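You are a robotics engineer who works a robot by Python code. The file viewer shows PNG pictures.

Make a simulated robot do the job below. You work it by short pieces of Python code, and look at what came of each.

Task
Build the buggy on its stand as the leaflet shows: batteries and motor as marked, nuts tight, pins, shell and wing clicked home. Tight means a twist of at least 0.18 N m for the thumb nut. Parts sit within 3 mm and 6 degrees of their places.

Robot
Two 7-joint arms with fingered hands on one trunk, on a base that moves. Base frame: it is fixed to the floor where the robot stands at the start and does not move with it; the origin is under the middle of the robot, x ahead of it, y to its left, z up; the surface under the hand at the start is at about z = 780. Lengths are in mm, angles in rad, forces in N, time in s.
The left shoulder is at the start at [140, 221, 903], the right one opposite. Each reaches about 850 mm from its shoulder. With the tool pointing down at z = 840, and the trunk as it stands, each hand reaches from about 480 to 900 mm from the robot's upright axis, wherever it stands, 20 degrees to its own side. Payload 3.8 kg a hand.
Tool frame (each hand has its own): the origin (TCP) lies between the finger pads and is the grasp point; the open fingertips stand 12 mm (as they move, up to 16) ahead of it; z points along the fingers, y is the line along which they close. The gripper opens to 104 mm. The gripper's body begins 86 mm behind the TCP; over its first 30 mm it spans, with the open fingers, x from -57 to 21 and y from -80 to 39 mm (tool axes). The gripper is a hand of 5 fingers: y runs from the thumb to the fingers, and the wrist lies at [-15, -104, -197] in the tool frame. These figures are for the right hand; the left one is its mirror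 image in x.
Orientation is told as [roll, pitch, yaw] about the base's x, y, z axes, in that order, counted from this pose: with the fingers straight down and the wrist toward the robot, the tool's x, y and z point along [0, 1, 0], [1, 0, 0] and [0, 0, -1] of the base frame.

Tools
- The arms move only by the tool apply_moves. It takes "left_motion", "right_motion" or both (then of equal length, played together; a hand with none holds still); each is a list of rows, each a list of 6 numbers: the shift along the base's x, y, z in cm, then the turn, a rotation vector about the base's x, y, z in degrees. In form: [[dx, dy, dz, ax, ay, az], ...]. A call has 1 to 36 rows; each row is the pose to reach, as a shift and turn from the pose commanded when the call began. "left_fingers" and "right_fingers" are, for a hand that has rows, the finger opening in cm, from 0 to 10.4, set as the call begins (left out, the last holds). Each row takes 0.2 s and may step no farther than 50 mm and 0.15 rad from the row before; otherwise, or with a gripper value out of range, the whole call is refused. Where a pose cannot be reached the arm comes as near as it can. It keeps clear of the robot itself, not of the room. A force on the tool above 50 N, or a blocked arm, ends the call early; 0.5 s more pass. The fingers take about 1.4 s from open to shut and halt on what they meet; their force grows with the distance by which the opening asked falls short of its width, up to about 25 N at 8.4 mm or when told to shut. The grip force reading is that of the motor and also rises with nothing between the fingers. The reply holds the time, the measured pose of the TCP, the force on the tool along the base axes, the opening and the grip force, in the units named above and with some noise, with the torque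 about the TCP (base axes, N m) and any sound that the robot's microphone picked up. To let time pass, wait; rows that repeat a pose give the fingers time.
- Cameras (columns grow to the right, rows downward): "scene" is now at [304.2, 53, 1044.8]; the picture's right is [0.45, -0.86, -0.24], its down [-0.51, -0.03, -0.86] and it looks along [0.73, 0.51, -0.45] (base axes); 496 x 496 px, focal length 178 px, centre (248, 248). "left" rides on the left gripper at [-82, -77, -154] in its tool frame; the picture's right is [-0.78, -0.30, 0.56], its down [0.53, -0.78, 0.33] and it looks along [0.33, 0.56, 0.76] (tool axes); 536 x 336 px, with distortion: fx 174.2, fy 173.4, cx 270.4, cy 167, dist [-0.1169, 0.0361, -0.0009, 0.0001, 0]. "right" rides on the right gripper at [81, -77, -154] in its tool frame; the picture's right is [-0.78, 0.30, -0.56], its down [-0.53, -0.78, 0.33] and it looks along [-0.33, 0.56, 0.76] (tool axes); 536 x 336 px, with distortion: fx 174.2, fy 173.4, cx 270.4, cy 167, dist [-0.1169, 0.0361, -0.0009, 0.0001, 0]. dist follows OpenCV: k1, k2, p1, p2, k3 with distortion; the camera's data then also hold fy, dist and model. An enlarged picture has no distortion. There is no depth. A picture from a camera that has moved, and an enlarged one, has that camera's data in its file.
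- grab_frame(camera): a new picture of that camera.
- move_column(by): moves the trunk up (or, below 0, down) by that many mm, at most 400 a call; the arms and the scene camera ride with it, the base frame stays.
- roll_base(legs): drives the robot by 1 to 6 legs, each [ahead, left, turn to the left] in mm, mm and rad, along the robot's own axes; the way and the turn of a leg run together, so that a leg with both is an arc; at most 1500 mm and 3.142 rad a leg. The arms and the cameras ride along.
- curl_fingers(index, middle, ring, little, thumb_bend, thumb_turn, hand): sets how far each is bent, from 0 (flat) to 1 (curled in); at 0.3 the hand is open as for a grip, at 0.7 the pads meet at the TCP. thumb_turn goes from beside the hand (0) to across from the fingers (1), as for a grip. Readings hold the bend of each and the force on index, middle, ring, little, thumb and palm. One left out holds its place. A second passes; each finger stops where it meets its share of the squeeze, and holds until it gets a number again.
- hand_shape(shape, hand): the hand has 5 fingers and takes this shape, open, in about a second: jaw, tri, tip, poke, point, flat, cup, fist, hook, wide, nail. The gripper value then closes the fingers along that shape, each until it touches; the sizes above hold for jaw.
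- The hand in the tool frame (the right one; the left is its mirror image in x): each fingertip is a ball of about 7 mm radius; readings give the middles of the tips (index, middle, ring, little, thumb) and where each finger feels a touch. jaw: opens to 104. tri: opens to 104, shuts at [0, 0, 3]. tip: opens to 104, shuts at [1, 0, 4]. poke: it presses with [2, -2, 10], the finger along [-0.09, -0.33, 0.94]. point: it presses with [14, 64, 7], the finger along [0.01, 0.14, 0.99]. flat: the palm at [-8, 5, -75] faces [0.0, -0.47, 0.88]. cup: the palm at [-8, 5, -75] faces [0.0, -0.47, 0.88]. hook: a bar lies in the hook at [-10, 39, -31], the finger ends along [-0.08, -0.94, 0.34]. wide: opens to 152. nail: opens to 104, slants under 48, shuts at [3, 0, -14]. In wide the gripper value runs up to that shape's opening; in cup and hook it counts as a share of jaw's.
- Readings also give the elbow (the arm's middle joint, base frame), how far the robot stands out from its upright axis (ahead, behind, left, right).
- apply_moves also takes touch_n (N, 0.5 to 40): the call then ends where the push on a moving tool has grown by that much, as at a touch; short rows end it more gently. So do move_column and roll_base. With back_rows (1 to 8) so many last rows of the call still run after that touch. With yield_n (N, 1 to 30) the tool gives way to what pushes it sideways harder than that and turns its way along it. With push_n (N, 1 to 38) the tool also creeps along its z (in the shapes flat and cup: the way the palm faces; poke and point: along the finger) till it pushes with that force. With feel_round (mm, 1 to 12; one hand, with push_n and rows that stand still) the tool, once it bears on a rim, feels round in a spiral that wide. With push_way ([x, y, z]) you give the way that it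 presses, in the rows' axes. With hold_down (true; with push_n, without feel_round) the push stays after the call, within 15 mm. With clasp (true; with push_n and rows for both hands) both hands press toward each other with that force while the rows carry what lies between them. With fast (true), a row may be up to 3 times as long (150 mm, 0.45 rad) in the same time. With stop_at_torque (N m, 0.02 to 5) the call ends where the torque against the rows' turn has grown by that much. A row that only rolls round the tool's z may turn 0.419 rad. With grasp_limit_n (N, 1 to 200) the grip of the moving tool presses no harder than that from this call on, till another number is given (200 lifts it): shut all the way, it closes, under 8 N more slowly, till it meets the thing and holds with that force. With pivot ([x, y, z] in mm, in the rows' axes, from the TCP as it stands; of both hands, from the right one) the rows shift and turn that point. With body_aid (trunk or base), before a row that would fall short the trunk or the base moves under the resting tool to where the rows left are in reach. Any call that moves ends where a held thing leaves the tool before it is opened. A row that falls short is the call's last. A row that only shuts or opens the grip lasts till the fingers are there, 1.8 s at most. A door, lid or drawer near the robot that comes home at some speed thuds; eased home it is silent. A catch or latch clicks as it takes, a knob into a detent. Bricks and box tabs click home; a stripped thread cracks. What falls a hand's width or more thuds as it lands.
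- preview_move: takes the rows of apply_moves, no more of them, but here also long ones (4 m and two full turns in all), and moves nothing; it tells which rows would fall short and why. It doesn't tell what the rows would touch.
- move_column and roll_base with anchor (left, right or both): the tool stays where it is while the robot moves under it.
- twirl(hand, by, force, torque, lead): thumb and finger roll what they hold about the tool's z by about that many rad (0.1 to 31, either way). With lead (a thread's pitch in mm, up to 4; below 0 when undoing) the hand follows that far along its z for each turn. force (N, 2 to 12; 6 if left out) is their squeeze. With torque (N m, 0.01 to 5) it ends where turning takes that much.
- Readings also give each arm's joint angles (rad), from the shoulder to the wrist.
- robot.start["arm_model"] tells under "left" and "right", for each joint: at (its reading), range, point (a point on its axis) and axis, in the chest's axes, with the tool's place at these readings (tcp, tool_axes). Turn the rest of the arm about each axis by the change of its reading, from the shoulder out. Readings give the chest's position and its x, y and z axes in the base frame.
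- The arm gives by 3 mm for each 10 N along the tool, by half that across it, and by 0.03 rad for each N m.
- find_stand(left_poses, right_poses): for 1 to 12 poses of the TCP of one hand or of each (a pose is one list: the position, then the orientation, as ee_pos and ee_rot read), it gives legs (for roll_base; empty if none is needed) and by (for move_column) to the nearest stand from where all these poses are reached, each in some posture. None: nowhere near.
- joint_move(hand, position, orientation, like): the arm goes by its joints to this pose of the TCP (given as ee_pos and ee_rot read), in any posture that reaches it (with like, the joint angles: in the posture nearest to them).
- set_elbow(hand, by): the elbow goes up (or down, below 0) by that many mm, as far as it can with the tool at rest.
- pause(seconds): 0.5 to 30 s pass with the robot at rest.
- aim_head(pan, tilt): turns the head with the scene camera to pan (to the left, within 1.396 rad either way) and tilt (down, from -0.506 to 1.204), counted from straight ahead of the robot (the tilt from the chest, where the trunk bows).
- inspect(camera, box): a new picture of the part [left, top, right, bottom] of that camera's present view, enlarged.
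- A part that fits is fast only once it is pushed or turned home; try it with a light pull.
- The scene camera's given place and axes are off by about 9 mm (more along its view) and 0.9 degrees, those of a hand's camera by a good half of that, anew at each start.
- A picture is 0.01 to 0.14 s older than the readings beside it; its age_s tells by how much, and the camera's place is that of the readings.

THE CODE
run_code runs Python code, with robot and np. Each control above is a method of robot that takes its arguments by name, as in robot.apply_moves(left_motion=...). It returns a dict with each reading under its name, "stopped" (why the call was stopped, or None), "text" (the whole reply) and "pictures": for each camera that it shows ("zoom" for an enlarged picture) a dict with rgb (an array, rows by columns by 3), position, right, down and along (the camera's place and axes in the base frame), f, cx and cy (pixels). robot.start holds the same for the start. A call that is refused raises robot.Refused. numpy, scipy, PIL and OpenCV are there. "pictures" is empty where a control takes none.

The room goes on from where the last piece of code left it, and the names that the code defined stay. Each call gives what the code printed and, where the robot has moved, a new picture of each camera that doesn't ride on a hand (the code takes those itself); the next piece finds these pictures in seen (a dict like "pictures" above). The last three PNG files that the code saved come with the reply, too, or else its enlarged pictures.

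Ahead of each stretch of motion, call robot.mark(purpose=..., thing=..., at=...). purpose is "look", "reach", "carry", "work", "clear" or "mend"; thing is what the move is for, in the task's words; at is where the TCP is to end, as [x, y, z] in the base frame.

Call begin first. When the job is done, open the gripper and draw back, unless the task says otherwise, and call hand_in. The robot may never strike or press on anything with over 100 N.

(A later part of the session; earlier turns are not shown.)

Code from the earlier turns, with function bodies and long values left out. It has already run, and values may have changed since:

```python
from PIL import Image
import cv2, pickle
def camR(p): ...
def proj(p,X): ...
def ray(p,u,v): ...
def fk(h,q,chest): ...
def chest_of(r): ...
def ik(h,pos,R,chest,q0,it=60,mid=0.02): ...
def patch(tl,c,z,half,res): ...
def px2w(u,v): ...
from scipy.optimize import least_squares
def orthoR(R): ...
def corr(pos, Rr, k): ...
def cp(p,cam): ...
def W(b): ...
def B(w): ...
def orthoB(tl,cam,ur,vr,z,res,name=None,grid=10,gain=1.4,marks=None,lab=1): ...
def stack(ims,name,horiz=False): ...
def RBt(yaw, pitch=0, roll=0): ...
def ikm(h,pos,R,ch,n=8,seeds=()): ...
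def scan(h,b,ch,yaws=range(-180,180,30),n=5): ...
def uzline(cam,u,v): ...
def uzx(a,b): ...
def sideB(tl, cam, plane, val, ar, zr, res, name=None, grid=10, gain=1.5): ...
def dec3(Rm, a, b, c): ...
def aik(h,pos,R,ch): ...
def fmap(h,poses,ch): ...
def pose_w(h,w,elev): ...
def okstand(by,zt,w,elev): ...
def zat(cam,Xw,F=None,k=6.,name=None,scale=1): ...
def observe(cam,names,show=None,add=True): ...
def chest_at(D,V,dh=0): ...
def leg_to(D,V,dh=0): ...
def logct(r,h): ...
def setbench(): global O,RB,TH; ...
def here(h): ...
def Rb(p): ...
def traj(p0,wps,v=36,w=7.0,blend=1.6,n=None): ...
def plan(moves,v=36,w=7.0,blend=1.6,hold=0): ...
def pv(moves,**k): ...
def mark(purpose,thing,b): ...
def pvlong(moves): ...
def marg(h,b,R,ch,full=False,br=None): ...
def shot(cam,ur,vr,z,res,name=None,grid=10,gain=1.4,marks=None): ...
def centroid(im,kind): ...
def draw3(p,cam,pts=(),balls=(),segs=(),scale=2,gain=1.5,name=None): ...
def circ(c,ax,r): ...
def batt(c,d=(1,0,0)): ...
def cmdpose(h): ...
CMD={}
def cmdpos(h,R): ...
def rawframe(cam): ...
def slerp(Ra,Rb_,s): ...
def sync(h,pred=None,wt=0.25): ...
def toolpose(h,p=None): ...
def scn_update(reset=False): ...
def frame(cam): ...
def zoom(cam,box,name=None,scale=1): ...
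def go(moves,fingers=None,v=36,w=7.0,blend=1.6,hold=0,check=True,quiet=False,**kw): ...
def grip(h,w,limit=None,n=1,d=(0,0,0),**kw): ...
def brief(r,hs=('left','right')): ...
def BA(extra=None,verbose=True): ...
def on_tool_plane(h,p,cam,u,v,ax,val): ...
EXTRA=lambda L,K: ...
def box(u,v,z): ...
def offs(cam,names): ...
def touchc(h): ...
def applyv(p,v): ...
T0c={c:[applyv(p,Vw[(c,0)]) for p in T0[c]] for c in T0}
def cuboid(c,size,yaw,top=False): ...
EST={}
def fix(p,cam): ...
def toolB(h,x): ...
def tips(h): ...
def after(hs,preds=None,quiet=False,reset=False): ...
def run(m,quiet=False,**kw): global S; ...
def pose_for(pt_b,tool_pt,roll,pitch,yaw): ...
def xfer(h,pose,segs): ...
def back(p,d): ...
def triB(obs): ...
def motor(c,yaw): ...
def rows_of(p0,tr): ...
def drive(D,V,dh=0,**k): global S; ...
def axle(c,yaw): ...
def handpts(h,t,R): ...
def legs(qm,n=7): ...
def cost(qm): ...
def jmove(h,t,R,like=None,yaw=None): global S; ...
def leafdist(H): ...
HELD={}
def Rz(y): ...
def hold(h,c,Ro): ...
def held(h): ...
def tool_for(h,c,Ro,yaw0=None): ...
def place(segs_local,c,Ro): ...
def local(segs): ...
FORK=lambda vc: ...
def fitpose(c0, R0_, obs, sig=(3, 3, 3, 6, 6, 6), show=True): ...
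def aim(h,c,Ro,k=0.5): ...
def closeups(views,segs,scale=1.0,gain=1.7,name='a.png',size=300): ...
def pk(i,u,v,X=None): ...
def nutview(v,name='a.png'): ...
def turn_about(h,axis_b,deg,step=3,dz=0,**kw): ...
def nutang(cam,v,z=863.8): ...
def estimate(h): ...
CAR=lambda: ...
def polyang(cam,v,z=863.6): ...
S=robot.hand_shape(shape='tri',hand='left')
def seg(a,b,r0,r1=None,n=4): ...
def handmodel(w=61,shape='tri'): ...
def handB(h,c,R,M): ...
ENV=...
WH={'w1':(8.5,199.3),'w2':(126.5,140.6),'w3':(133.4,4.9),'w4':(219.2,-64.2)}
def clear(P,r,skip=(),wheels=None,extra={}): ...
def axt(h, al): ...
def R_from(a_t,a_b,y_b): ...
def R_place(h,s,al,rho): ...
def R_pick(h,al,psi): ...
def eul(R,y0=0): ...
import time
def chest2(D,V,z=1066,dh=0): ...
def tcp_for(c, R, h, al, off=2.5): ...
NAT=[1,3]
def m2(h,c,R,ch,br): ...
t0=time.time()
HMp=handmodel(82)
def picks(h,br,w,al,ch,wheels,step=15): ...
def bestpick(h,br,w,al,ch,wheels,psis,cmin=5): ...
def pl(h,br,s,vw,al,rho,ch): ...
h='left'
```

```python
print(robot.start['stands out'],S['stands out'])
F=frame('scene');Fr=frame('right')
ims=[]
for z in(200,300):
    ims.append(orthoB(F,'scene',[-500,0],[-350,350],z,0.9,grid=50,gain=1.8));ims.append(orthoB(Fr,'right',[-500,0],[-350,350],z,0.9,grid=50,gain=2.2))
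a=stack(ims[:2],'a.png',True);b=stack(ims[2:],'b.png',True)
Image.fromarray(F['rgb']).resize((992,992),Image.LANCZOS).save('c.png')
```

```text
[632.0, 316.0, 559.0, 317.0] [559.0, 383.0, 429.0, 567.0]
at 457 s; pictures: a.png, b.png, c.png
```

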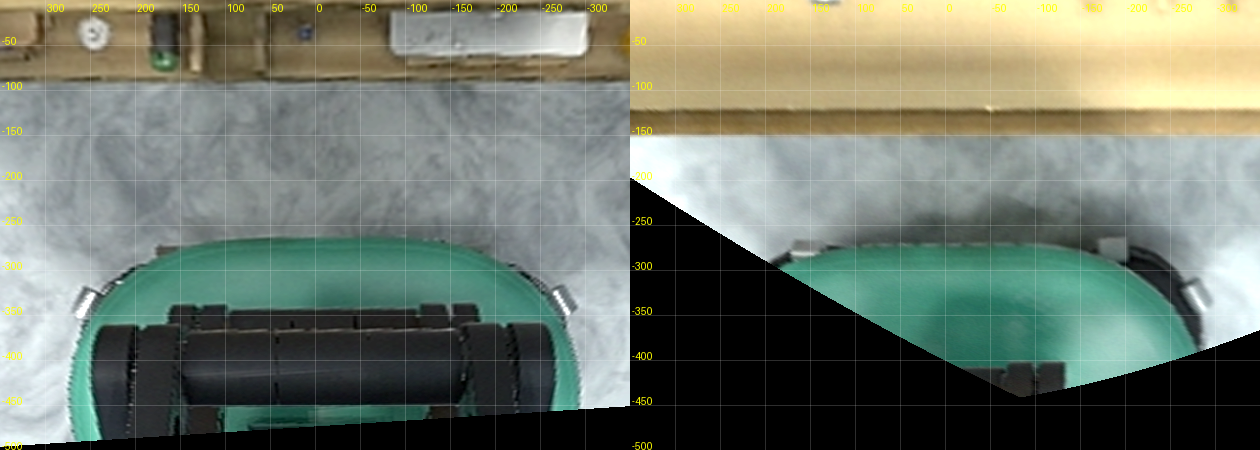

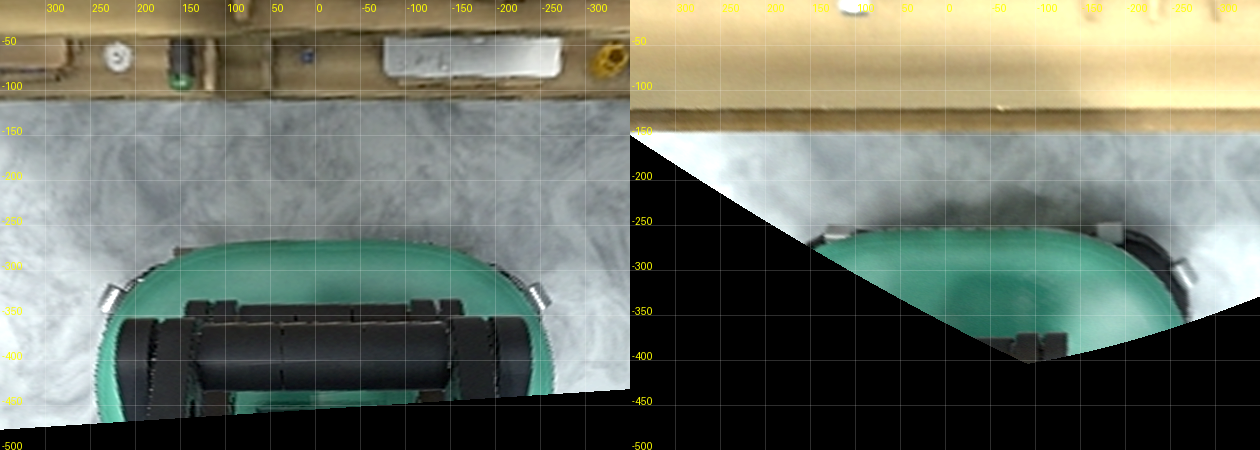

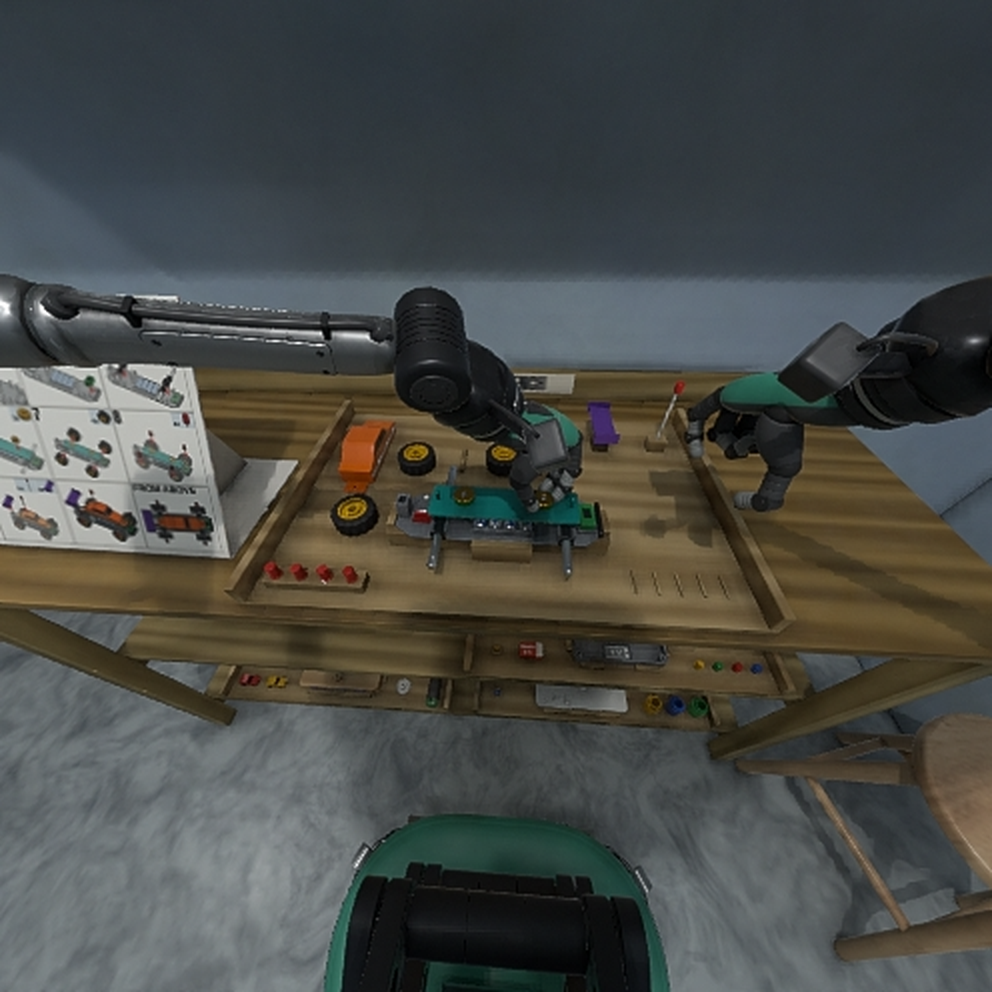

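```python
for D in(415,430):
  for V in(-11,-60):
    for z in(1066,1100,1135):
      for al in (50,55):
        ch=chest2(D,V,z)
        print(D,V,z,al,'w2',bestpick(h,NAT,'w2',al,ch,['w2','w4'],range(-150,31,10)),'FL',pl(h,NAT,1,75,al,-10,ch),'w4',bestpick(h,NAT,'w4',al,ch,['w4'],range(-170,31,10)),'FR',pl(h,NAT,1,-75,al,6,ch))
for al in(45,50,55):
  for w,ws in[('w2',['w2','w4']),('w4',['w4'])]:
    ENV2=dict(ENV);ENV['NL']=[-68,-41,44,106,800,862];ENV['NR']=[-68,-41,-106,-44,800,862]
    if w=='w4': ENV['FL']=[38,65,44,106,800,862]
    print(w,al,picks('left',NAT,w,al,chest2(420,-40,1100),ws,step=10));ENV=ENV2
```

```text
415 -11 1066 50 w2 (0.29, 10, 7.8, 50) FL (0.06, 5) w4 (0.76, -120, 5.4, 10) FR (0.36, 110)
415 -11 1066 55 w2 (0.25, 10, 6.7, 40) FL (0.07, 5) w4 (0.86, -120, 6.1, 15) FR (0.45, 105)
415 -11 1100 50 w2 (0.32, -50, 7.8, 80) FL (0.28, 30) w4 (0.79, -120, 5.4, 30) FR (-1.0, 0)
415 -11 1100 55 w2 (0.25, 10, 6.7, 45) FL (0.15, 35) w4 (0.88, -120, 6.1, 40) FR (0.31, 130)
415 -11 1135 50 w2 (0.43, -50, 7.8, 90) FL (-1.0, 0) w4 (0.8, -120, 5.4, 95) FR (-1.0, 0)
415 -11 1135 55 w2 (0.28, 10, 6.7, 75) FL (0.34, 120) w4 (0.81, -120, 6.1, 105) FR (-1.0, 0)
415 -60 1066 50 w2 (0.29, 10, 7.8, 45) FL (0.2, 30) w4 (0.97, -120, 5.4, 15) FR (0.41, 90)
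415 -60 1066 55 w2 (0.24, 10, 6.7, 40) FL (0.11, 15) w4 (0.97, -120, 6.1, 30) FR (0.47, 95)
415 -60 1100 50 w2 (0.29, -50, 7.8, 90) FL (0.24, 60) w4 (0.98, -120, 5.4, 50) FR (0.35, 110)
415 -60 1100 55 w2 (0.27, 10, 6.7, 45) FL (0.34, 80) w4 (0.92, -120, 6.1, 55) FR (0.47, 110)
415 -60 1135 50 w2 (0.4, -50, 7.8, 95) FL (-1.0, 0) w4 (0.86, -120, 5.4, 115) FR (-1.0, 0)
415 -60 1135 55 w2 (0.28, 10, 6.7, 85) FL (0.28, 95) w4 (0.79, -120, 6.1, 125) FR (-1.0, 0)
430 -11 1066 50 w2 (0.29, 10, 7.8, 50) FL (0.15, 20) w4 (0.77, -120, 5.4, 15) FR (-1.0, 0)
430 -11 1066 55 w2 (0.27, 10, 6.7, 45) FL (0.09, 20) w4 (0.87, -120, 6.1, 20) FR (0.34, 125)
430 -11 1100 50 w2 (0.37, -50, 7.8, 80) FL (0.18, 70) w4 (0.81, -120, 5.4, 65) FR (-1.0, 0)
430 -11 1100 55 w2 (0.26, 10, 6.7, 50) FL (0.34, 100) w4 (0.86, -120, 6.1, 55) FR (-1.0, 0)
430 -11 1135 50 w2 (0.48, -50, 7.8, 90) FL (-1.0, 0) w4 (0.77, -120, 5.4, 105) FR (-1.0, 0)
430 -11 1135 55 w2 (0.29, 10, 6.7, 120) FL (-1.0, 0) w4 (0.75, -120, 6.1, 115) FR (-1.0, 0)
430 -60 1066 50 w2 (0.31, 10, 7.8, 50) FL (0.22, 55) w4 (0.99, -120, 5.4, 35) FR (0.34, 95)
430 -60 1066 55 w2 (0.25, 10, 6.7, 45) FL (0.21, 40) w4 (0.99, -120, 6.1, 35) FR (0.44, 100)
430 -60 1100 50 w2 (0.34, -50, 7.8, 85) FL (0.1, 40) w4 (0.93, -120, 5.4, 70) FR (-1.0, 0)
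430 -60 1100 55 w2 (0.29, 10, 6.7, 50) FL (0.28, 75) w4 (0.88, -120, 6.1, 65) FR (0.38, 135)
430 -60 1135 50 w2 (0.45, -50, 7.8, 90) FL (-1.0, 0) w4 (0.82, -120, 5.4, 130) FR (-1.0, 0)
430 -60 1135 55 w2 (0.3, 10, 6.7, 125) FL (-1.0, 0) w4 (0.75, -120, 6.1, 125) FR (-1.0, 0)
w2 45 10(c9 m0.3) 20(c9 m0.3) 30(c9 m0.3) 40(c9 m0.2) 50(c5 m0.2)
w4 45 -150(c9 m0.4) -140(c9 m0.6) -130(c9 m0.8) -120(c4 m0.8)
w2 50 10(c8 m0.3) 20(c8 m0.3) 30(c8 m0.2) 40(c8 m0.2) 50(c5 m0.1)
w4 50 -150(c8 m0.3) -140(c8 m0.6) -130(c8 m0.8) -120(c5 m0.9)
w2 55 10(c7 m0.3) 20(c7 m0.2) 30(c7 m0.2)
w4 55 -150(c7 m0.3) -140(c7 m0.5) -130(c7 m0.7) -120(c6 m0.9)
at 457 s; pictures: none, as the robot has not moved
```

```python
mark('clear','front thumb nut',[0,-45,990])
grip('left',46)
S=robot.move_column(by=124);after(['left','right'],reset=True)
print(S['chest position'],S['chest axes'],S['trunk travel left (down, up)'])
mark('reach','wheel',[8.5,199,900])
drive(575,-30)
a=polyang('left',-46.8)
print(S['left_elbow'],S['left_joint angles'],S['right_joint angles'])
```

```text
t 459.4 stopped=None
 left B[-1.4, -44.1, 865.2] F[-0.5, 0.2, 2.2] T[0.07, 0.09, 0.01] w46.2 g0.1 ff[0.1, 0.1, 0.0, 0.0, 2.3] q[2.1, 0.6, -1.8, 2.0, 1.4, -0.8, 0.6]
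 left_mean force: [-0.43, 0.53, 1.2] | left_touch: [-, -, -, -, [-3.5, -34.4, 12.1]] | right_mean force: [0.02, 0.08, 0.1]
  cmd left [-0.6, -44.9, 864.7, -0.0, -0.4, -50.7] est-cmd [-0.2, 0.5, 0.6] tips [-8.8, 30.2, 3.7] [-0.6, -30.2, 3.1]
t 461.4 stopped=None
 left B[0.0, -45.1, 986.1] F[-0.1, -0.1, 0.3] T[-0.01, 0.02, 0.0] w46.2 g0.1 ff[0.0, 0.0, 0.0, 0.1, 0.0] q[1.4, 0.5, -1.2, 1.8, 1.2, -1.2, 0.3]
 right B[-14.7, -216.6, 1038.4] F[0.1, 0.8, 0.7] T[-0.02, -0.01, 0.03] w58.3 g0.0 ff[0.1, 0.1, 0.1, 0.1, 0.1] q[1.5, 1.2, -1.2, 2.1, -1.9, 1.2, -2.5]
  cmd left [-0.6, -44.4, 988.5, 0.2, -0.3, -51.4] est-cmd [0.7, -0.5, -1.5] tips [-8.8, 30.2, 3.7] [-0.6, -30.2, 3.1]
  cmd right [-15.9, -215.3, 1040.5, 0.2, 0.3, 15.1] est-cmd [0.9, -0.7, -1.4] tips [-0.5, 35.7, -5.9] [0.0, -37.3, -6.8]
[60.1, 177.5, 1191.5] [[0.9771, 0.1876, -0.1006], [-0.1885, 0.9821, 0.0001], [0.0988, 0.0189, 0.9949]] [-262.0, 195.0]
t 463.1 stopped=None
 left B[-74.9, -64.6, 987.1] F[1.0, 0.5, -0.5] T[-0.02, -0.01, 0.0] w46.2 g0.1 ff[0.0, 0.1, 0.1, 0.0, 0.0] q[1.4, 0.5, -1.2, 1.8, 1.2, -1.2, 0.3]
 right B[-90.0, -235.9, 1039.5] F[-0.6, -0.1, 0.4] T[-0.01, 0.03, -0.02] w58.3 g0.1 ff[0.1, 0.1, 0.1, 0.1, 0.0] q[1.5, 1.2, -1.2, 2.1, -1.9, 1.2, -2.5]
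  cmd left [-76.4, -64.1, 988.3, 0.0, -0.3, -51.4] est-cmd [0.6, -0.3, -0.6] tips [-8.8, 30.2, 3.7] [-0.6, -30.2, 3.1]
  cmd right [-91.6, -235.0, 1039.8, 0.2, 0.3, 15.0] est-cmd [0.3, -0.5, -0.6] tips [-0.5, 35.7, -5.9] [0.0, -37.3, -6.8]
[-77.03655034559698, -18.663216153895135, -0.001806544024877732] [-574.  -31.    1.] -0.2
   nut u,v -1.7 -45.4  angle(cw, mod 30) 29.0  apothem 12.2
[218.3, 540.3, 1117.1] [1.377, 0.529, -1.244, 1.787, 1.162, -1.168, 0.312] [1.499, 1.218, -1.23, 2.142, -1.918, 1.243, -2.454]
at 463 s; pictures: scene, 2388_zoom.png
```

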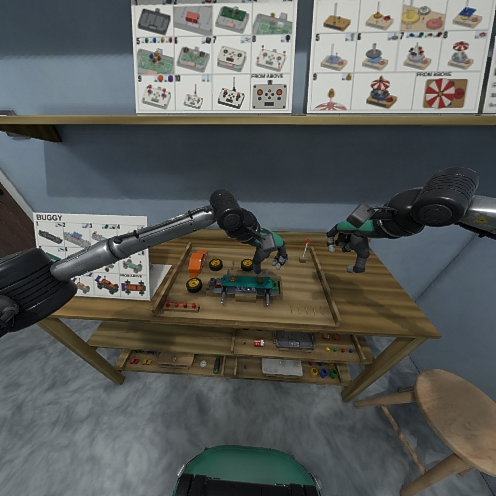

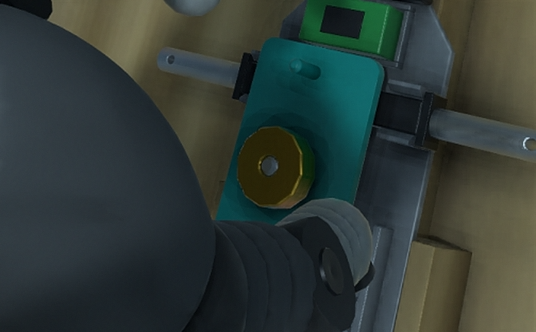

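```python
F=frame('scene')
p=zoom('scene',[75,240,157,305]);Image.fromarray(p['rgb']).resize((1100,872),Image.LANCZOS).save('a.png')
def WHL(c,ax,r=30.5,w=26.6):
    c=np.array(c,float);ax=np.array(ax,float);return [circ(c+ax*w/2,ax,r),circ(c-ax*w/2,ax,r),circ(c+ax*w/2,ax,5.3)]
segs=sum([WHL([*WH[w],806],[0,0,1]) for w in WH],[])
closeups([('scene',[*WH['w1'],806],12),('scene',[*WH['w2'],806],12),('scene',[*WH['w3'],806],12),('right',[*WH['w4'],806],7)],segs,size=330,name='b.png')
print(len(T0c['scene']),len(T0c['left']),len(T0c['right']))
ims=[orthoB(T0c['left'],'left',[WH[w][0]-45,WH[w][0]+45],[WH[w][1]-45,WH[w][1]+45],819.3,3.6,grid=10,gain=1.9) for w in WH];stack(ims,'c.png',True)
```

```text
15 24 24
at 463 s; pictures: a.png, b.png, c.png
```

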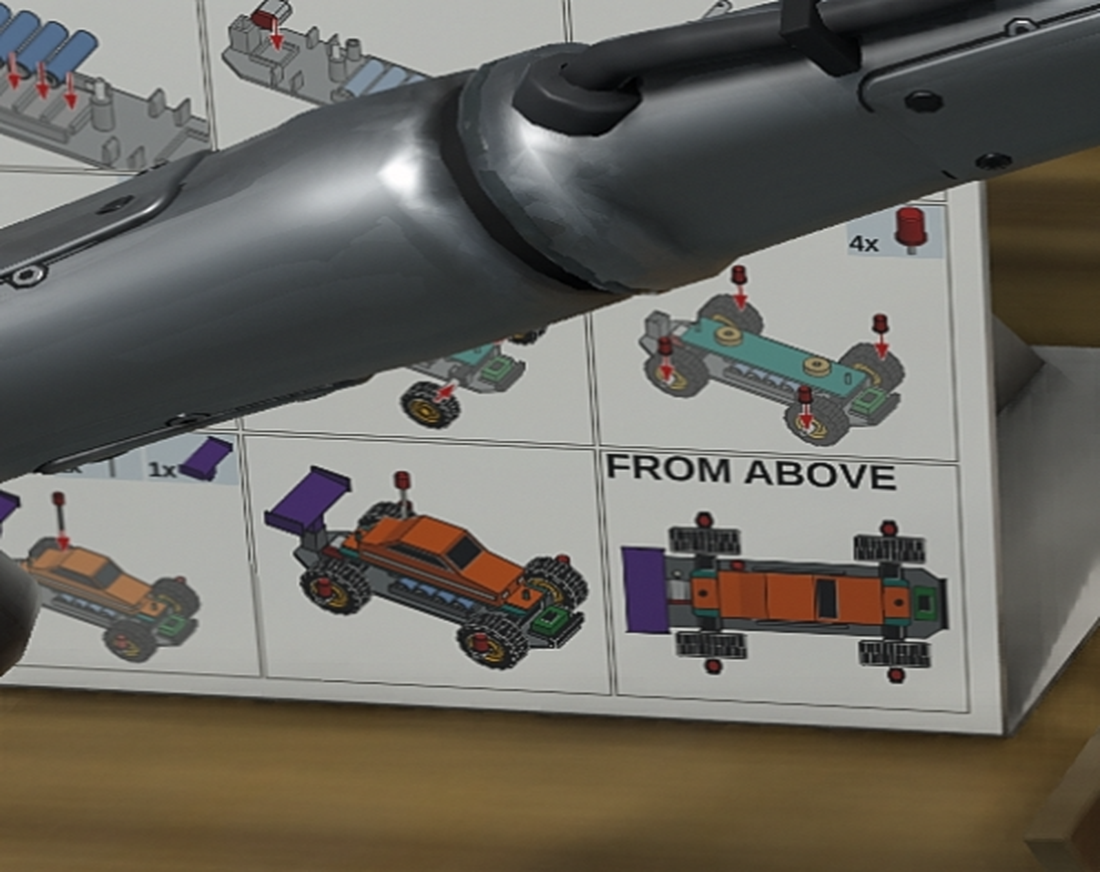

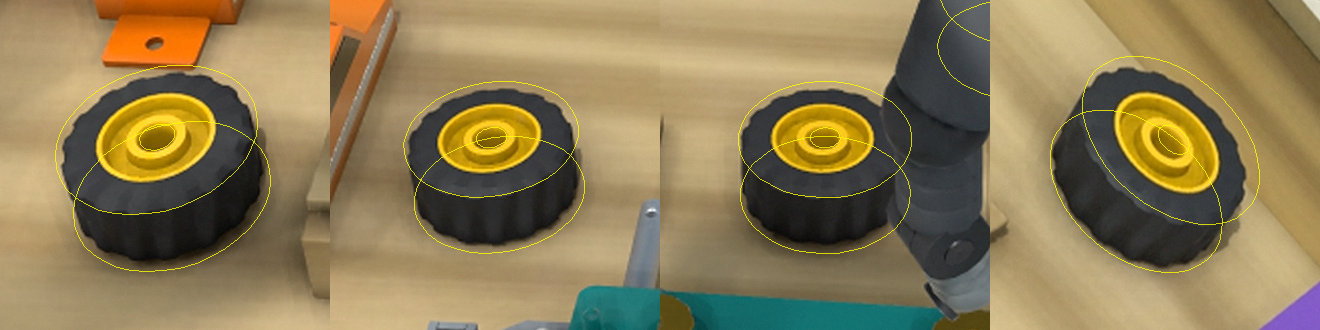

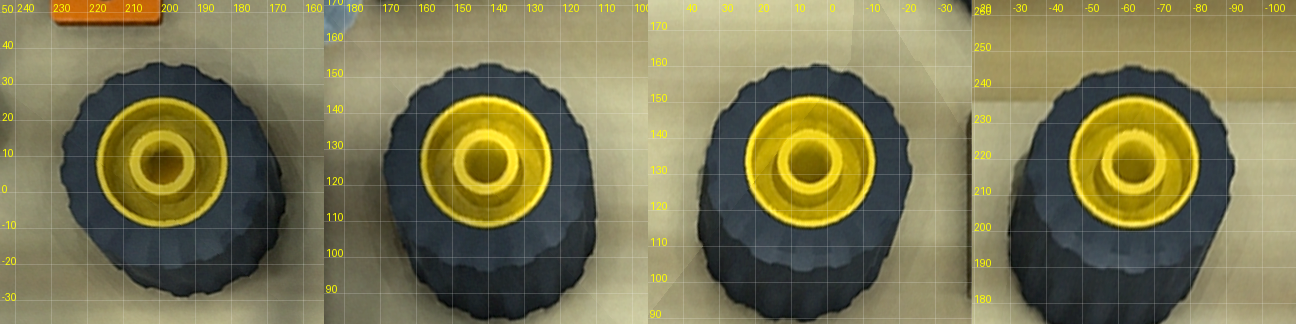

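```python
def P6(c,R,y0): return np.r_[c,eul(R,y0)]
def pickpose(w,al,psi,h='left',off=2.0):
    R=R_pick(h,al,psi);return P6(tcp_for([*WH[w],806],R,h,al,off),R,psi)
def placepose(s,vw,al,rho,d,h='left',off=2.0,y0=-90):
    R=R_place(h,s,al,rho);return P6(tcp_for([-1.6+s*d,vw,831.5],R,h,al,off),R,y0)
up=lambda p,dz,du=0,dv=0:np.array(p,float)+[du,dv,dz,0,0,0]
def Rof(p): return RB.T@Rb(p)
def sweep(h,wps,M,wheels,p0=None,skip=(),show=True,n=None,**k):
    p0=here(h) if p0 is None else p0;tr=traj(p0,wps,v=10,w=3,blend=k.get('blend',5));out=[]
    for p in tr: out.append(clear(*handB(h,p[:3],Rof(p),M),wheels=wheels,skip=skip)+(p.round(0).tolist(),))
    b=min(out,key=lambda x:x[0])
    if show: print('least clearance',b)
    return b
pk1=pickpose('w1',-42,57);pl1=placepose(-1,75,-42,-10,120);print(pk1.round(1),pl1.round(1))
HM76=handmodel(76)
sweep('left',[up(pk1,70),up(pk1,8)],HM76,['w2','w3','w4'])
pvlong({'left':[up(pk1,70),pk1,up(pk1,70),up(pl1,50),pl1,placepose(-1,75,-42,-10,53)]})
r=robot.preview_move(**plan({'left':[up(pk1,70)]}));print(r['text'])
```

```text
[  6.6 200.5 810.5 -42.    0.   57. ] [-126.1   75.4  833.7   48.   -10.   -90. ]
least clearance (9.8, 'tray', 9, [7.0, 201.0, 818.0, -42.0, 0.0, 57.0])
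16 ['every row is in reach']
every row is in reach
left fingertips at the last pose, as now bent (base frame): [[535.0, 503.0, 882.0], [523.0, 508.0, 870.0], [461.0, 493.0, 904.0], [449.0, 497.0, 901.0], [505.0, 449.0, 877.0]]
at 463 s; pictures: scene
```

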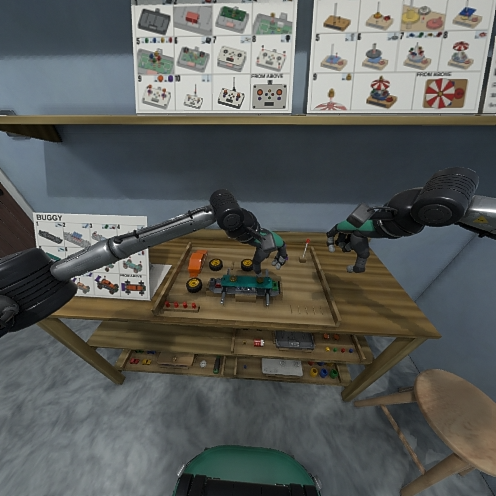

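```python
mark('reach','wheel',pk1)
go({'left':[up(pk1,75),up(pk1,36)]},fingers={'left':76})
def WHL(c,ax,r=29,w=26.6):
    c=np.array(c,float);ax=np.array(ax,float);return [circ(c+ax*(w/2-2.5),ax,r),circ(c-ax*(w/2-2.5),ax,r),circ(c+ax*w/2,ax,5.8),circ(c+ax*w/2,ax,18)]
print(S['left_fingertips'],B(S['left_elbow']).round(0))
closeups([('left',[*WH['w1'],812],4),('scene',[*WH['w1'],812],10)],WHL([*WH['w1'],806],[0,0,1]),size=480)
Image.fromarray(frame('left')['rgb']).resize((1072,672),Image.LANCZOS).save('b.png')
```

```text
t 467.3 stopped=None
 left B[6.1, 201.8, 845.3] F[-0.1, -0.1, 0.9] T[0.01, 0.06, -0.03] w75.2 g0.1 ff[0.0, 0.0, 0.0, 0.0, 0.0] q[0.7, 0.9, -1.0, 1.9, 0.1, -1.1, 2.4]
  cmd left [6.6, 200.5, 846.4, -42.0, -0.1, 57.0] est-cmd [-0.2, 0.7, -0.4] tips [-9.1, 44.7, 4.4] [-0.4, -46.3, 3.1]
[[-9.1, 44.7, 4.4], [8.3, 44.5, 4.4], [25.0, -7.0, -55.5], [35.3, -8.6, -62.3], [-0.4, -46.3, 3.1]] [-411.  412. 1042.]
at 467 s; pictures: scene, a.png, b.png
```

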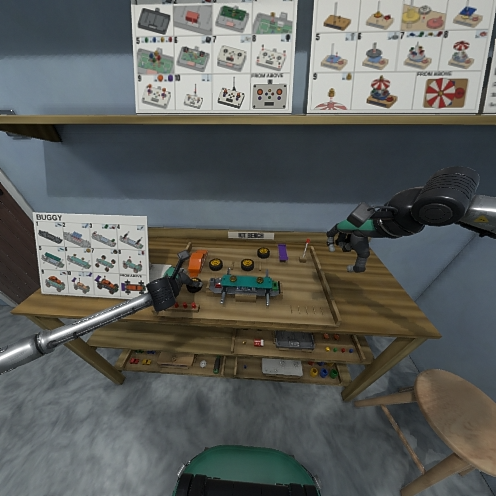

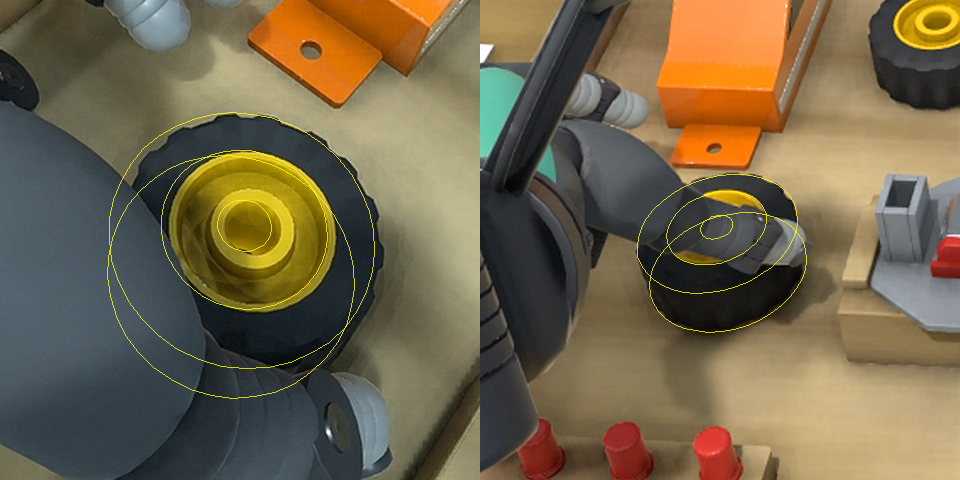

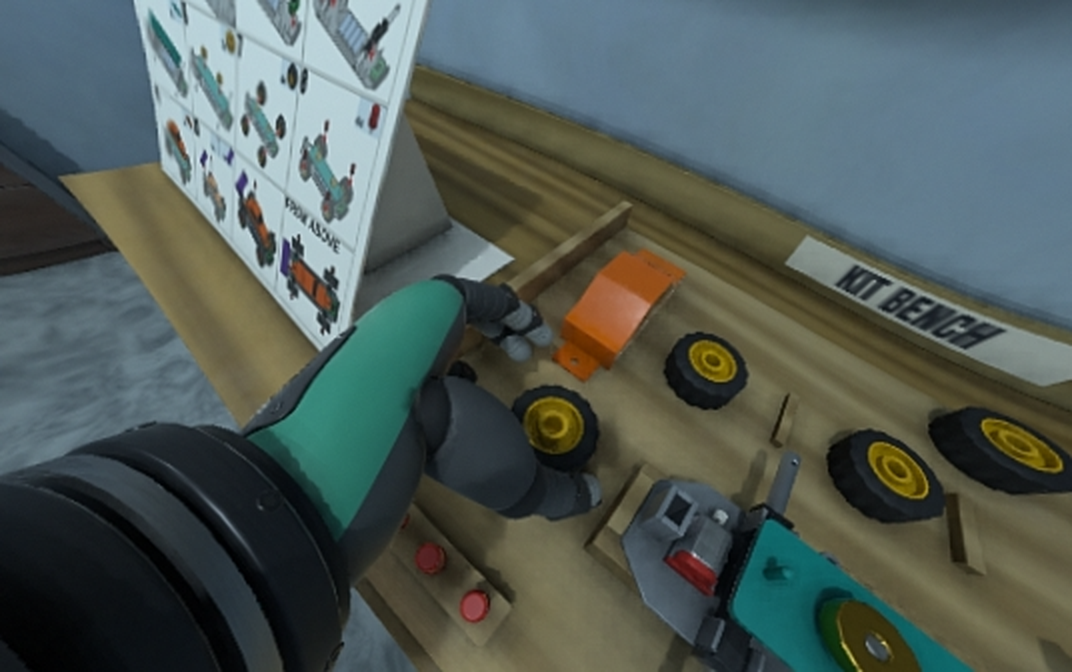

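```python
def rimrays(p,cam,X):
    f=p['rgb'].astype(float);pc=cp(p,cam)
    y=(f[...,0]+f[...,1])/2-f[...,2];s=y/((f[...,0]+f[...,1])/2+8)
    m=((s>0.55)&(f[...,1]>0.62*f[...,0])&(f[...,0]>35)).astype(np.uint8);m=cv2.morphologyEx(m,cv2.MORPH_CLOSE,np.ones((3,3)))
    cs,_=cv2.findContours(m,0,1);uv=proj(pc,W(X))[0]
    cs=[c for c in cs if cv2.contourArea(c)>200];c=min(cs,key=lambda c:np.linalg.norm(c[:,0].mean(0)-uv))[:,0].astype(float)+.5
    return B(pc['position']),np.array([ray(pc,*q) for q in c[::2]])@RB
def rimfit(obs,c0,a0,sig=(3,3,3),sa=3,R=17.9,show=True):
    # c0: wheel centre, a0: axis toward the seen face
    c0=np.array(c0,float);a0=np.array(a0,float);e1=np.cross(a0,[0,1,0.]);e1/=np.linalg.norm(e1);e2=np.cross(a0,e1)
    def f(x,raw=False):
        a=a0+np.radians(x[3])*e1+np.radians(x[4])*e2;a/=np.linalg.norm(a);c=c0+x[:3];out=[]
        for o,d in obs:
            cc=c+13.3*a*np.sign((o-c)@a);t=((cc-o)@a)/(d@a);r=np.linalg.norm(o+t[:,None]*d-cc,axis=1)-R-x[5];out.append(r)
        if raw: return c,a,[(round(float(np.median(np.abs(r))),2),round(float((np.abs(r)<.4).mean()),2)) for r in out]
        return np.r_[np.concatenate([np.arcsinh(r/0.25)*np.sqrt(20/len(r))/np.sqrt(1+np.abs(r)) for r in out]),x[:3]/np.array(sig),x[3:5]/sa,x[5]/0.15]
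    s=least_squares(f,np.zeros(6));c,a,q=f(s.x,True)
    if show: print('wheel',c.round(1),'axis',a.round(3),'dR %.2f'%s.x[5],q)
    return c,a
X=[*WH['w1'],819.3];p=zat('left',W(X),k=4)
c1,a1=rimfit([rimrays(p,'left',X)],[*WH['w1'],806],[0,0,1],sig=(3,3,.3),sa=.3)
draw3(p,'left',segs=WHL(c1,a1),name='a.png')
```

```text
wheel [  9.6 197.6 806. ] axis [ 0.001 -0.001  1.   ] dR -0.04 [(0.12, 0.95)]
at 467 s; pictures: a.png
```

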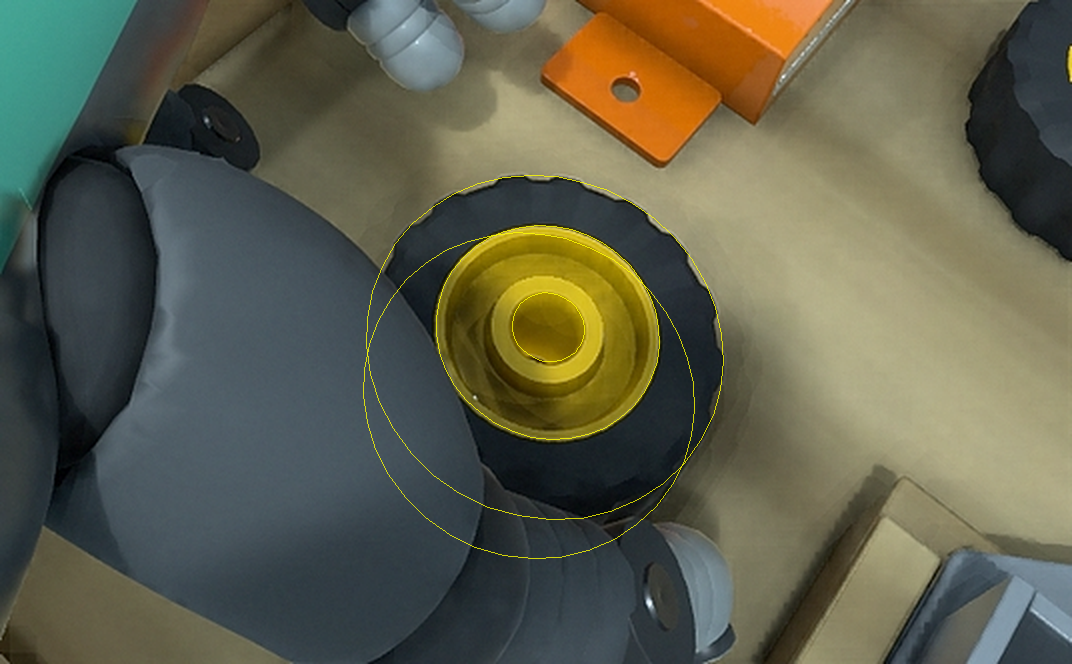

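```python
WH['w1']=tuple(c1[:2]);pk1=pickpose('w1',-42,57);pk1[:3]-=(EST['left'][0]-CMD['left'][0])@RB
go({'left':[pk1]},v=14)
X=[*WH['w1'],819.3];p=zat('left',W(X),k=4)
c1,a1=rimfit([rimrays(p,'left',X)],[*WH['w1'],806],[0,0,1],sig=(3,3,.5),sa=.3)
t,R=EST['left'];print([B(t+R@np.array(x)).round(1) for x in S['left_fingertips']])
draw3(p,'left',segs=WHL(c1,a1),name='a.png')
```

```text
t 468.6 stopped=None
 left B[6.0, 196.8, 811.3] F[-0.0, 0.4, -0.1] T[0.01, -0.01, -0.03] w75.2 g0.0 ff[0.0, 0.0, 0.1, 0.1, 0.1] q[0.7, 0.9, -1.1, 1.8, -0.0, -1.1, 2.4]
  cmd left [7.9, 198.1, 810.9, -42.0, -0.0, 57.0] est-cmd [-0.4, -1.0, 0.4] tips [-9.1, 44.7, 4.4] [-0.4, -46.3, 3.1]
wheel [  8.5 198.4 806.1] axis [-0. -0.  1.] dR 0.10 [(0.08, 1.0)]
[array([ 40. , 229.4, 814.2]), array([ 29. , 236.3, 802.6]), array([-43.1, 221.5, 835.9]), array([-54.2, 226.8, 834.1]), array([-15.7, 157. , 809.2])]
at 469 s; pictures: scene, a.png
```

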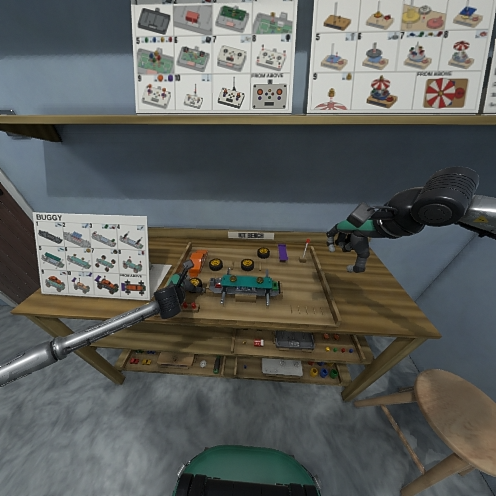

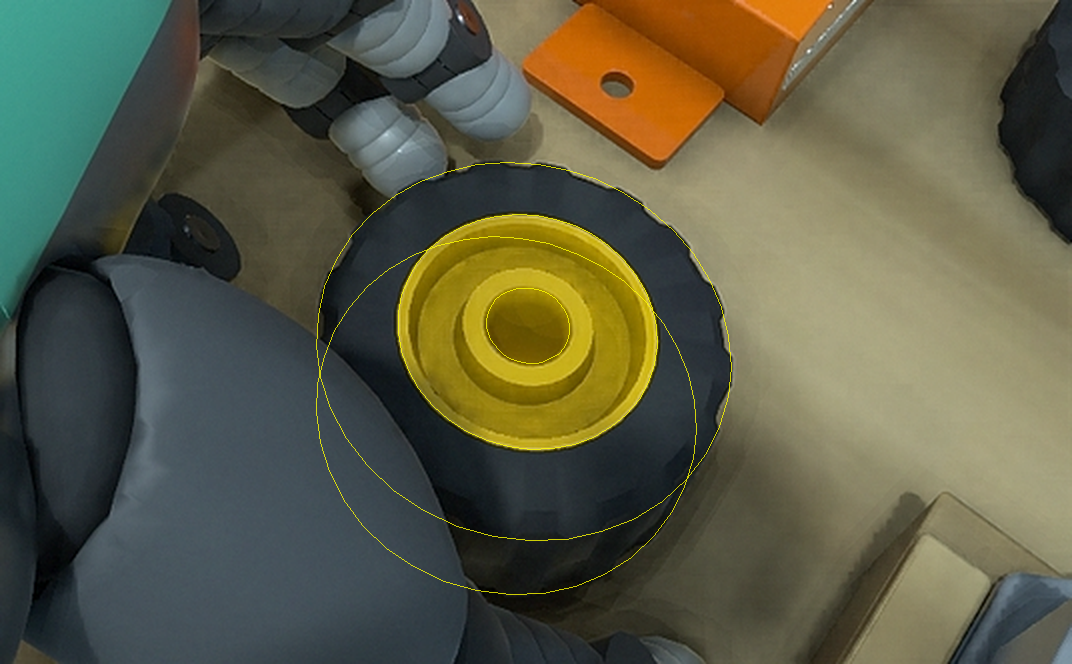

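```python
grip('left',40,limit=20,n=3,d=(-1.1,2.6,0))
print(S['left_fingertips'])
p=zat('left',W(X),k=4)
c1,a1=rimfit([rimrays(p,'left',X)],[*WH['w1'],806],[0,0,1],sig=(3,3,.7),sa=2)
draw3(p,'left',segs=WHL(c1,a1),name='a.png',scale=1.5)
```

```text
t 469.7 stopped=None
 left B[6.0, 200.1, 811.4] F[0.4, 0.6, 0.9] T[0.05, 0.0, 0.05] w50.2 g20.1 ff[7.4, 6.4, 0.0, 0.0, 14.0] q[0.7, 0.9, -1.1, 1.8, -0.0, -1.1, 2.4]
 left_mean force: [-0.18, 0.02, 0.25] | left_touch: [[-7.9, 26.8, 3.0], [8.2, 25.9, 3.6], -, -, [0.1, -29.4, 2.7]] | right_mean force: [0.04, -0.18, 0.09]
  cmd left [6.8, 200.5, 811.0, -41.9, -0.1, 57.0] est-cmd [-0.1, -0.8, 0.4] tips [-8.8, 31.3, 4.3] [-0.2, -35.5, 2.7]
[[-8.8, 31.3, 4.3], [8.3, 30.8, 3.9], [25.2, -7.0, -57.8], [35.9, -7.6, -64.7], [-0.2, -35.5, 2.7]]
wheel [  7.2 196.5 806.1] axis [-0.    -0.003  1.   ] dR 0.08 [(0.07, 1.0)]
at 470 s; pictures: scene, a.png
```

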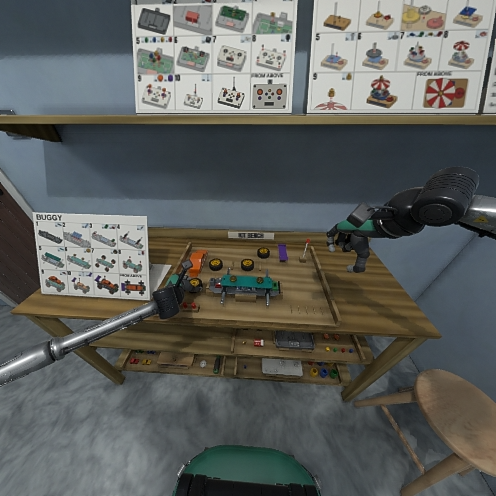

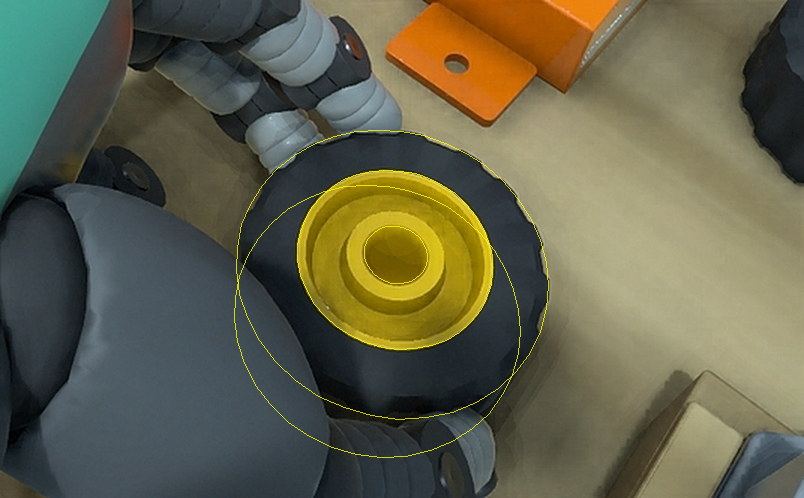

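```python
hold('left',c1,np.eye(3));print(HELD['left'][0].round(1),HELD['left'][1][:,2].round(3))
def wheel_spheres(h):
    c,Ro=HELD[h];t=np.linspace(0,2*np.pi,12,endpoint=False)
    P=np.array([c+Ro@[21*np.cos(a),21*np.sin(a),z] for a in t for z in(-6,6)])*([1,1,1] if h=='right' else [-1,1,1]);return np.c_[P,np.full(len(P),8.)]
def wheel_pose(h,c,o,rho,y0=-90):
    # tool pose that puts the held wheel's centre at c with its top face along o
    a_t=HELD[h][1][:,2];sy=np.sign(np.sin(np.radians(y0)));yb=np.array([0,sy*np.cos(np.radians(rho)),-np.sin(np.radians(rho))])
    yt=np.array([0,1.,0])-a_t*a_t[1];yt/=np.linalg.norm(yt);o=np.array(o,float);o/=np.linalg.norm(o);yb-=o*(o@yb);yb/=np.linalg.norm(yb)
    R=np.array([o,yb,np.cross(o,yb)]).T@np.array([a_t,yt,np.cross(a_t,yt)]);return P6(np.array(c,float)-R@HELD[h][0],R,y0)
ENV['stubNL']=[-84,-40,70,80,826,837];ENV['stubNR']=[-84,-40,-80,-70,826,837];ENV['stubFL']=[38,81,70,80,826,837];ENV['stubFR']=[38,81,-80,-70,826,837]
pre=wheel_pose('left',[-1.6-122,75,831.5],[-1,0,0],-10);print(pre.round(1))
p0=here('left');wps=[up(p0,40),np.r_[-20,180,890,-30,0,35],np.r_[-120,90,885,40,-9,-80],pre]
M=np.vstack([handmodel(56),wheel_spheres('left')])
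sweep('left',wps[1:],M,['w2','w3','w4'],p0=wps[0])
mark('carry','wheel',wheel_pose('left',[-1.6-53,75,831.5],[-1,0,0],-10))
print(len(plan({'left':wps})['left_motion']))
go({'left':wps})
print(S['left_fingertips'],B(S['left_elbow']).round(0))
c,Ro=held('left');print(c,Ro[:,2])
Image.fromarray(frame('left')['rgb']).resize((1072,672),Image.LANCZOS).save('b.png')
closeups([('left',c,3.5),('scene',c+[25,0,0],12),('right',c+[25,0,0],8)],WHL(c,Ro[:,2])+CAR(),size=420)
```

```text
[ 1.9 -2.5  5.3] [-0.668  0.002 -0.744]
[-128.8   73.   834.    48.1  -10.   -90.1]
least clearance (3.0, 'lip', 83, [-129.0, 73.0, 834.0, 48.0, -10.0, -90.0])
26
t 475.4 stopped=None
 left B[-129.6, 71.3, 834.5] F[0.2, -1.6, -1.2] T[0.0, -0.03, 0.0] w47.5 g19.5 ff[10.6, 8.8, 0.1, 0.0, 19.3] q[0.7, 1.2, -1.3, 2.1, -0.0, -0.2, 0.1]
 left_touch: [[-8.0, 26.2, 3.9], [9.0, 25.8, 4.5], -, -, [0.0, -29.9, 3.0]]
  cmd left [-128.7, 72.8, 834.1, 48.1, -10.0, -90.1] est-cmd [0.1, -0.5, 0.3] tips [-9.2, 29.9, 4.1] [-0.2, -35.5, 2.7]
[[-9.2, 29.9, 4.1], [8.5, 30.1, 3.3], [25.0, -4.9, -66.2], [37.0, -5.8, -71.2], [-0.2, -35.5, 2.7]] [-444.  449. 1079.]
[-123.37013429   74.33551173  831.78609119] [-0.99999711 -0.00172624 -0.0016729 ]
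at 475 s; pictures: scene, b.png, a.png
```

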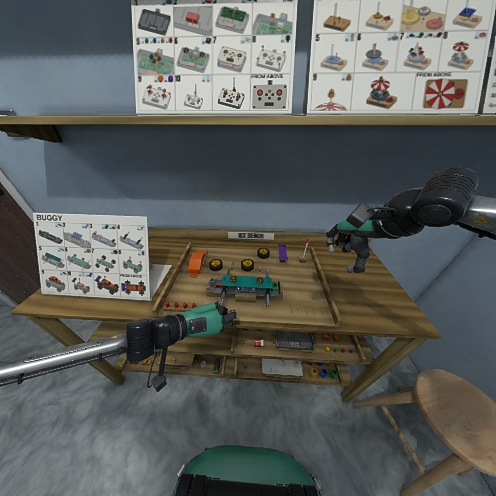

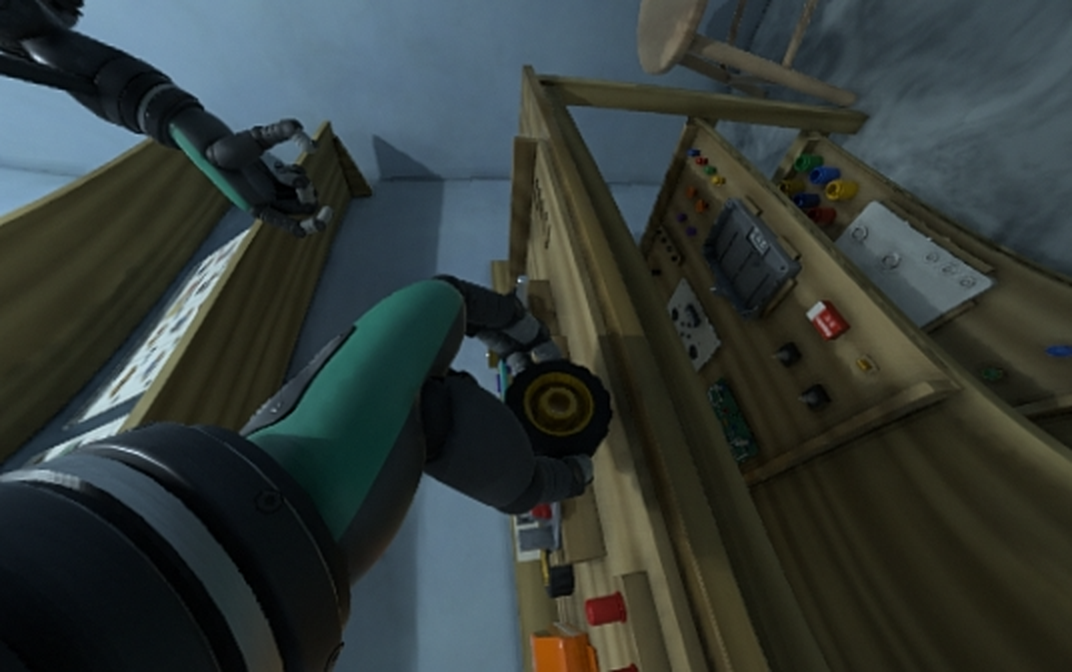

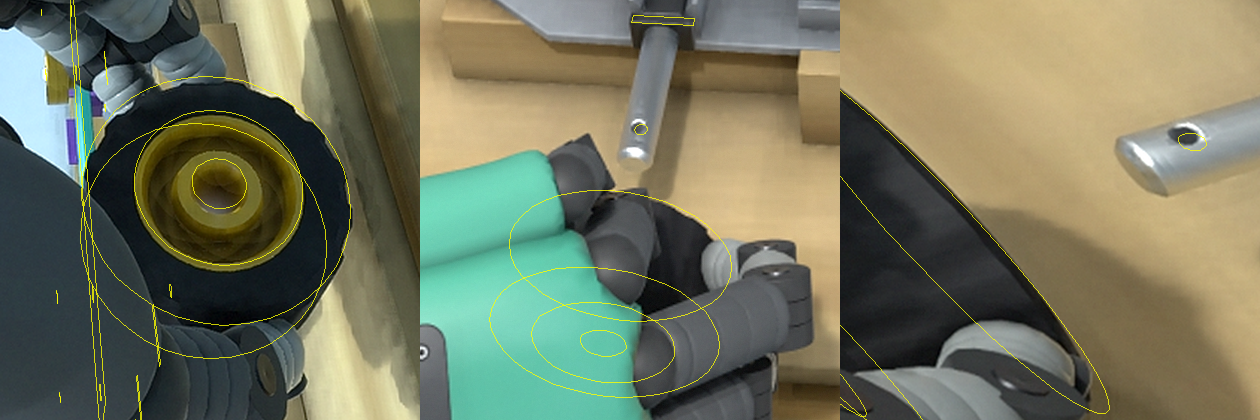

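```python
def STUB(s,vw,c=None,ax=None):
    e=np.array([-1.6+s*82,vw,831.5]) if c is None else np.array(c,float);a=np.array([s,0,0.]) if ax is None else np.array(ax,float)
    return [circ(e,a,3.6),circ(e-a*1.8,a,5),circ(e-a*42.3,a,5),circ(e-a*7.3+[0,0,4.7],[0,0,1],1.65)]
X=c+Ro[:,2]*13.3;p=zat('left',W(X),k=5)
f=p['rgb'].astype(float);print(f[166,268],f[60,268])
_rr=rimrays
def rimrays(p,cam,X,thr=0.5):
    f=cv2.GaussianBlur(p['rgb'].astype(np.float32),(0,0),1.0);pc=cp(p,cam)
    g=(f[...,0]+f[...,1])/2;s=(g-f[...,2])/(g+4)
    m=((s>thr)&(f[...,1]>0.62*f[...,0])&(g>12)).astype(np.uint8);m=cv2.morphologyEx(m,cv2.MORPH_CLOSE,np.ones((3,3)))
    cs,_=cv2.findContours(m,0,1);uv=proj(pc,W(X))[0]
    cs=[c for c in cs if cv2.contourArea(c)>200];c=min(cs,key=lambda c:np.linalg.norm(c[:,0].mean(0)-uv))[:,0].astype(float)+.5
    return B(pc['position']),np.array([ray(pc,*q) for q in c[::2]])@RB
c2,a2=rimfit([rimrays(p,'left',X)],c,Ro[:,2],sig=(.7,2,2),sa=2.5)
draw3(p,'left',segs=WHL(c2,a2),name='b.png',scale=2,gain=2.5)
closeups([('left',[-80,-75,831.5],9),('scene',[-85,75,831.5],22),('right',[-85,75,831.5],10)],WHL(c2,a2)+STUB(-1,75)+STUB(-1,-75),size=440)
```

```text
[34. 24.  6.] [28. 37. 40.]
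wheel [-123.4   75.5  831.7] axis [-1.     0.005  0.015] dR 0.04 [(0.06, 1.0)]
at 475 s; pictures: b.png, a.png
```

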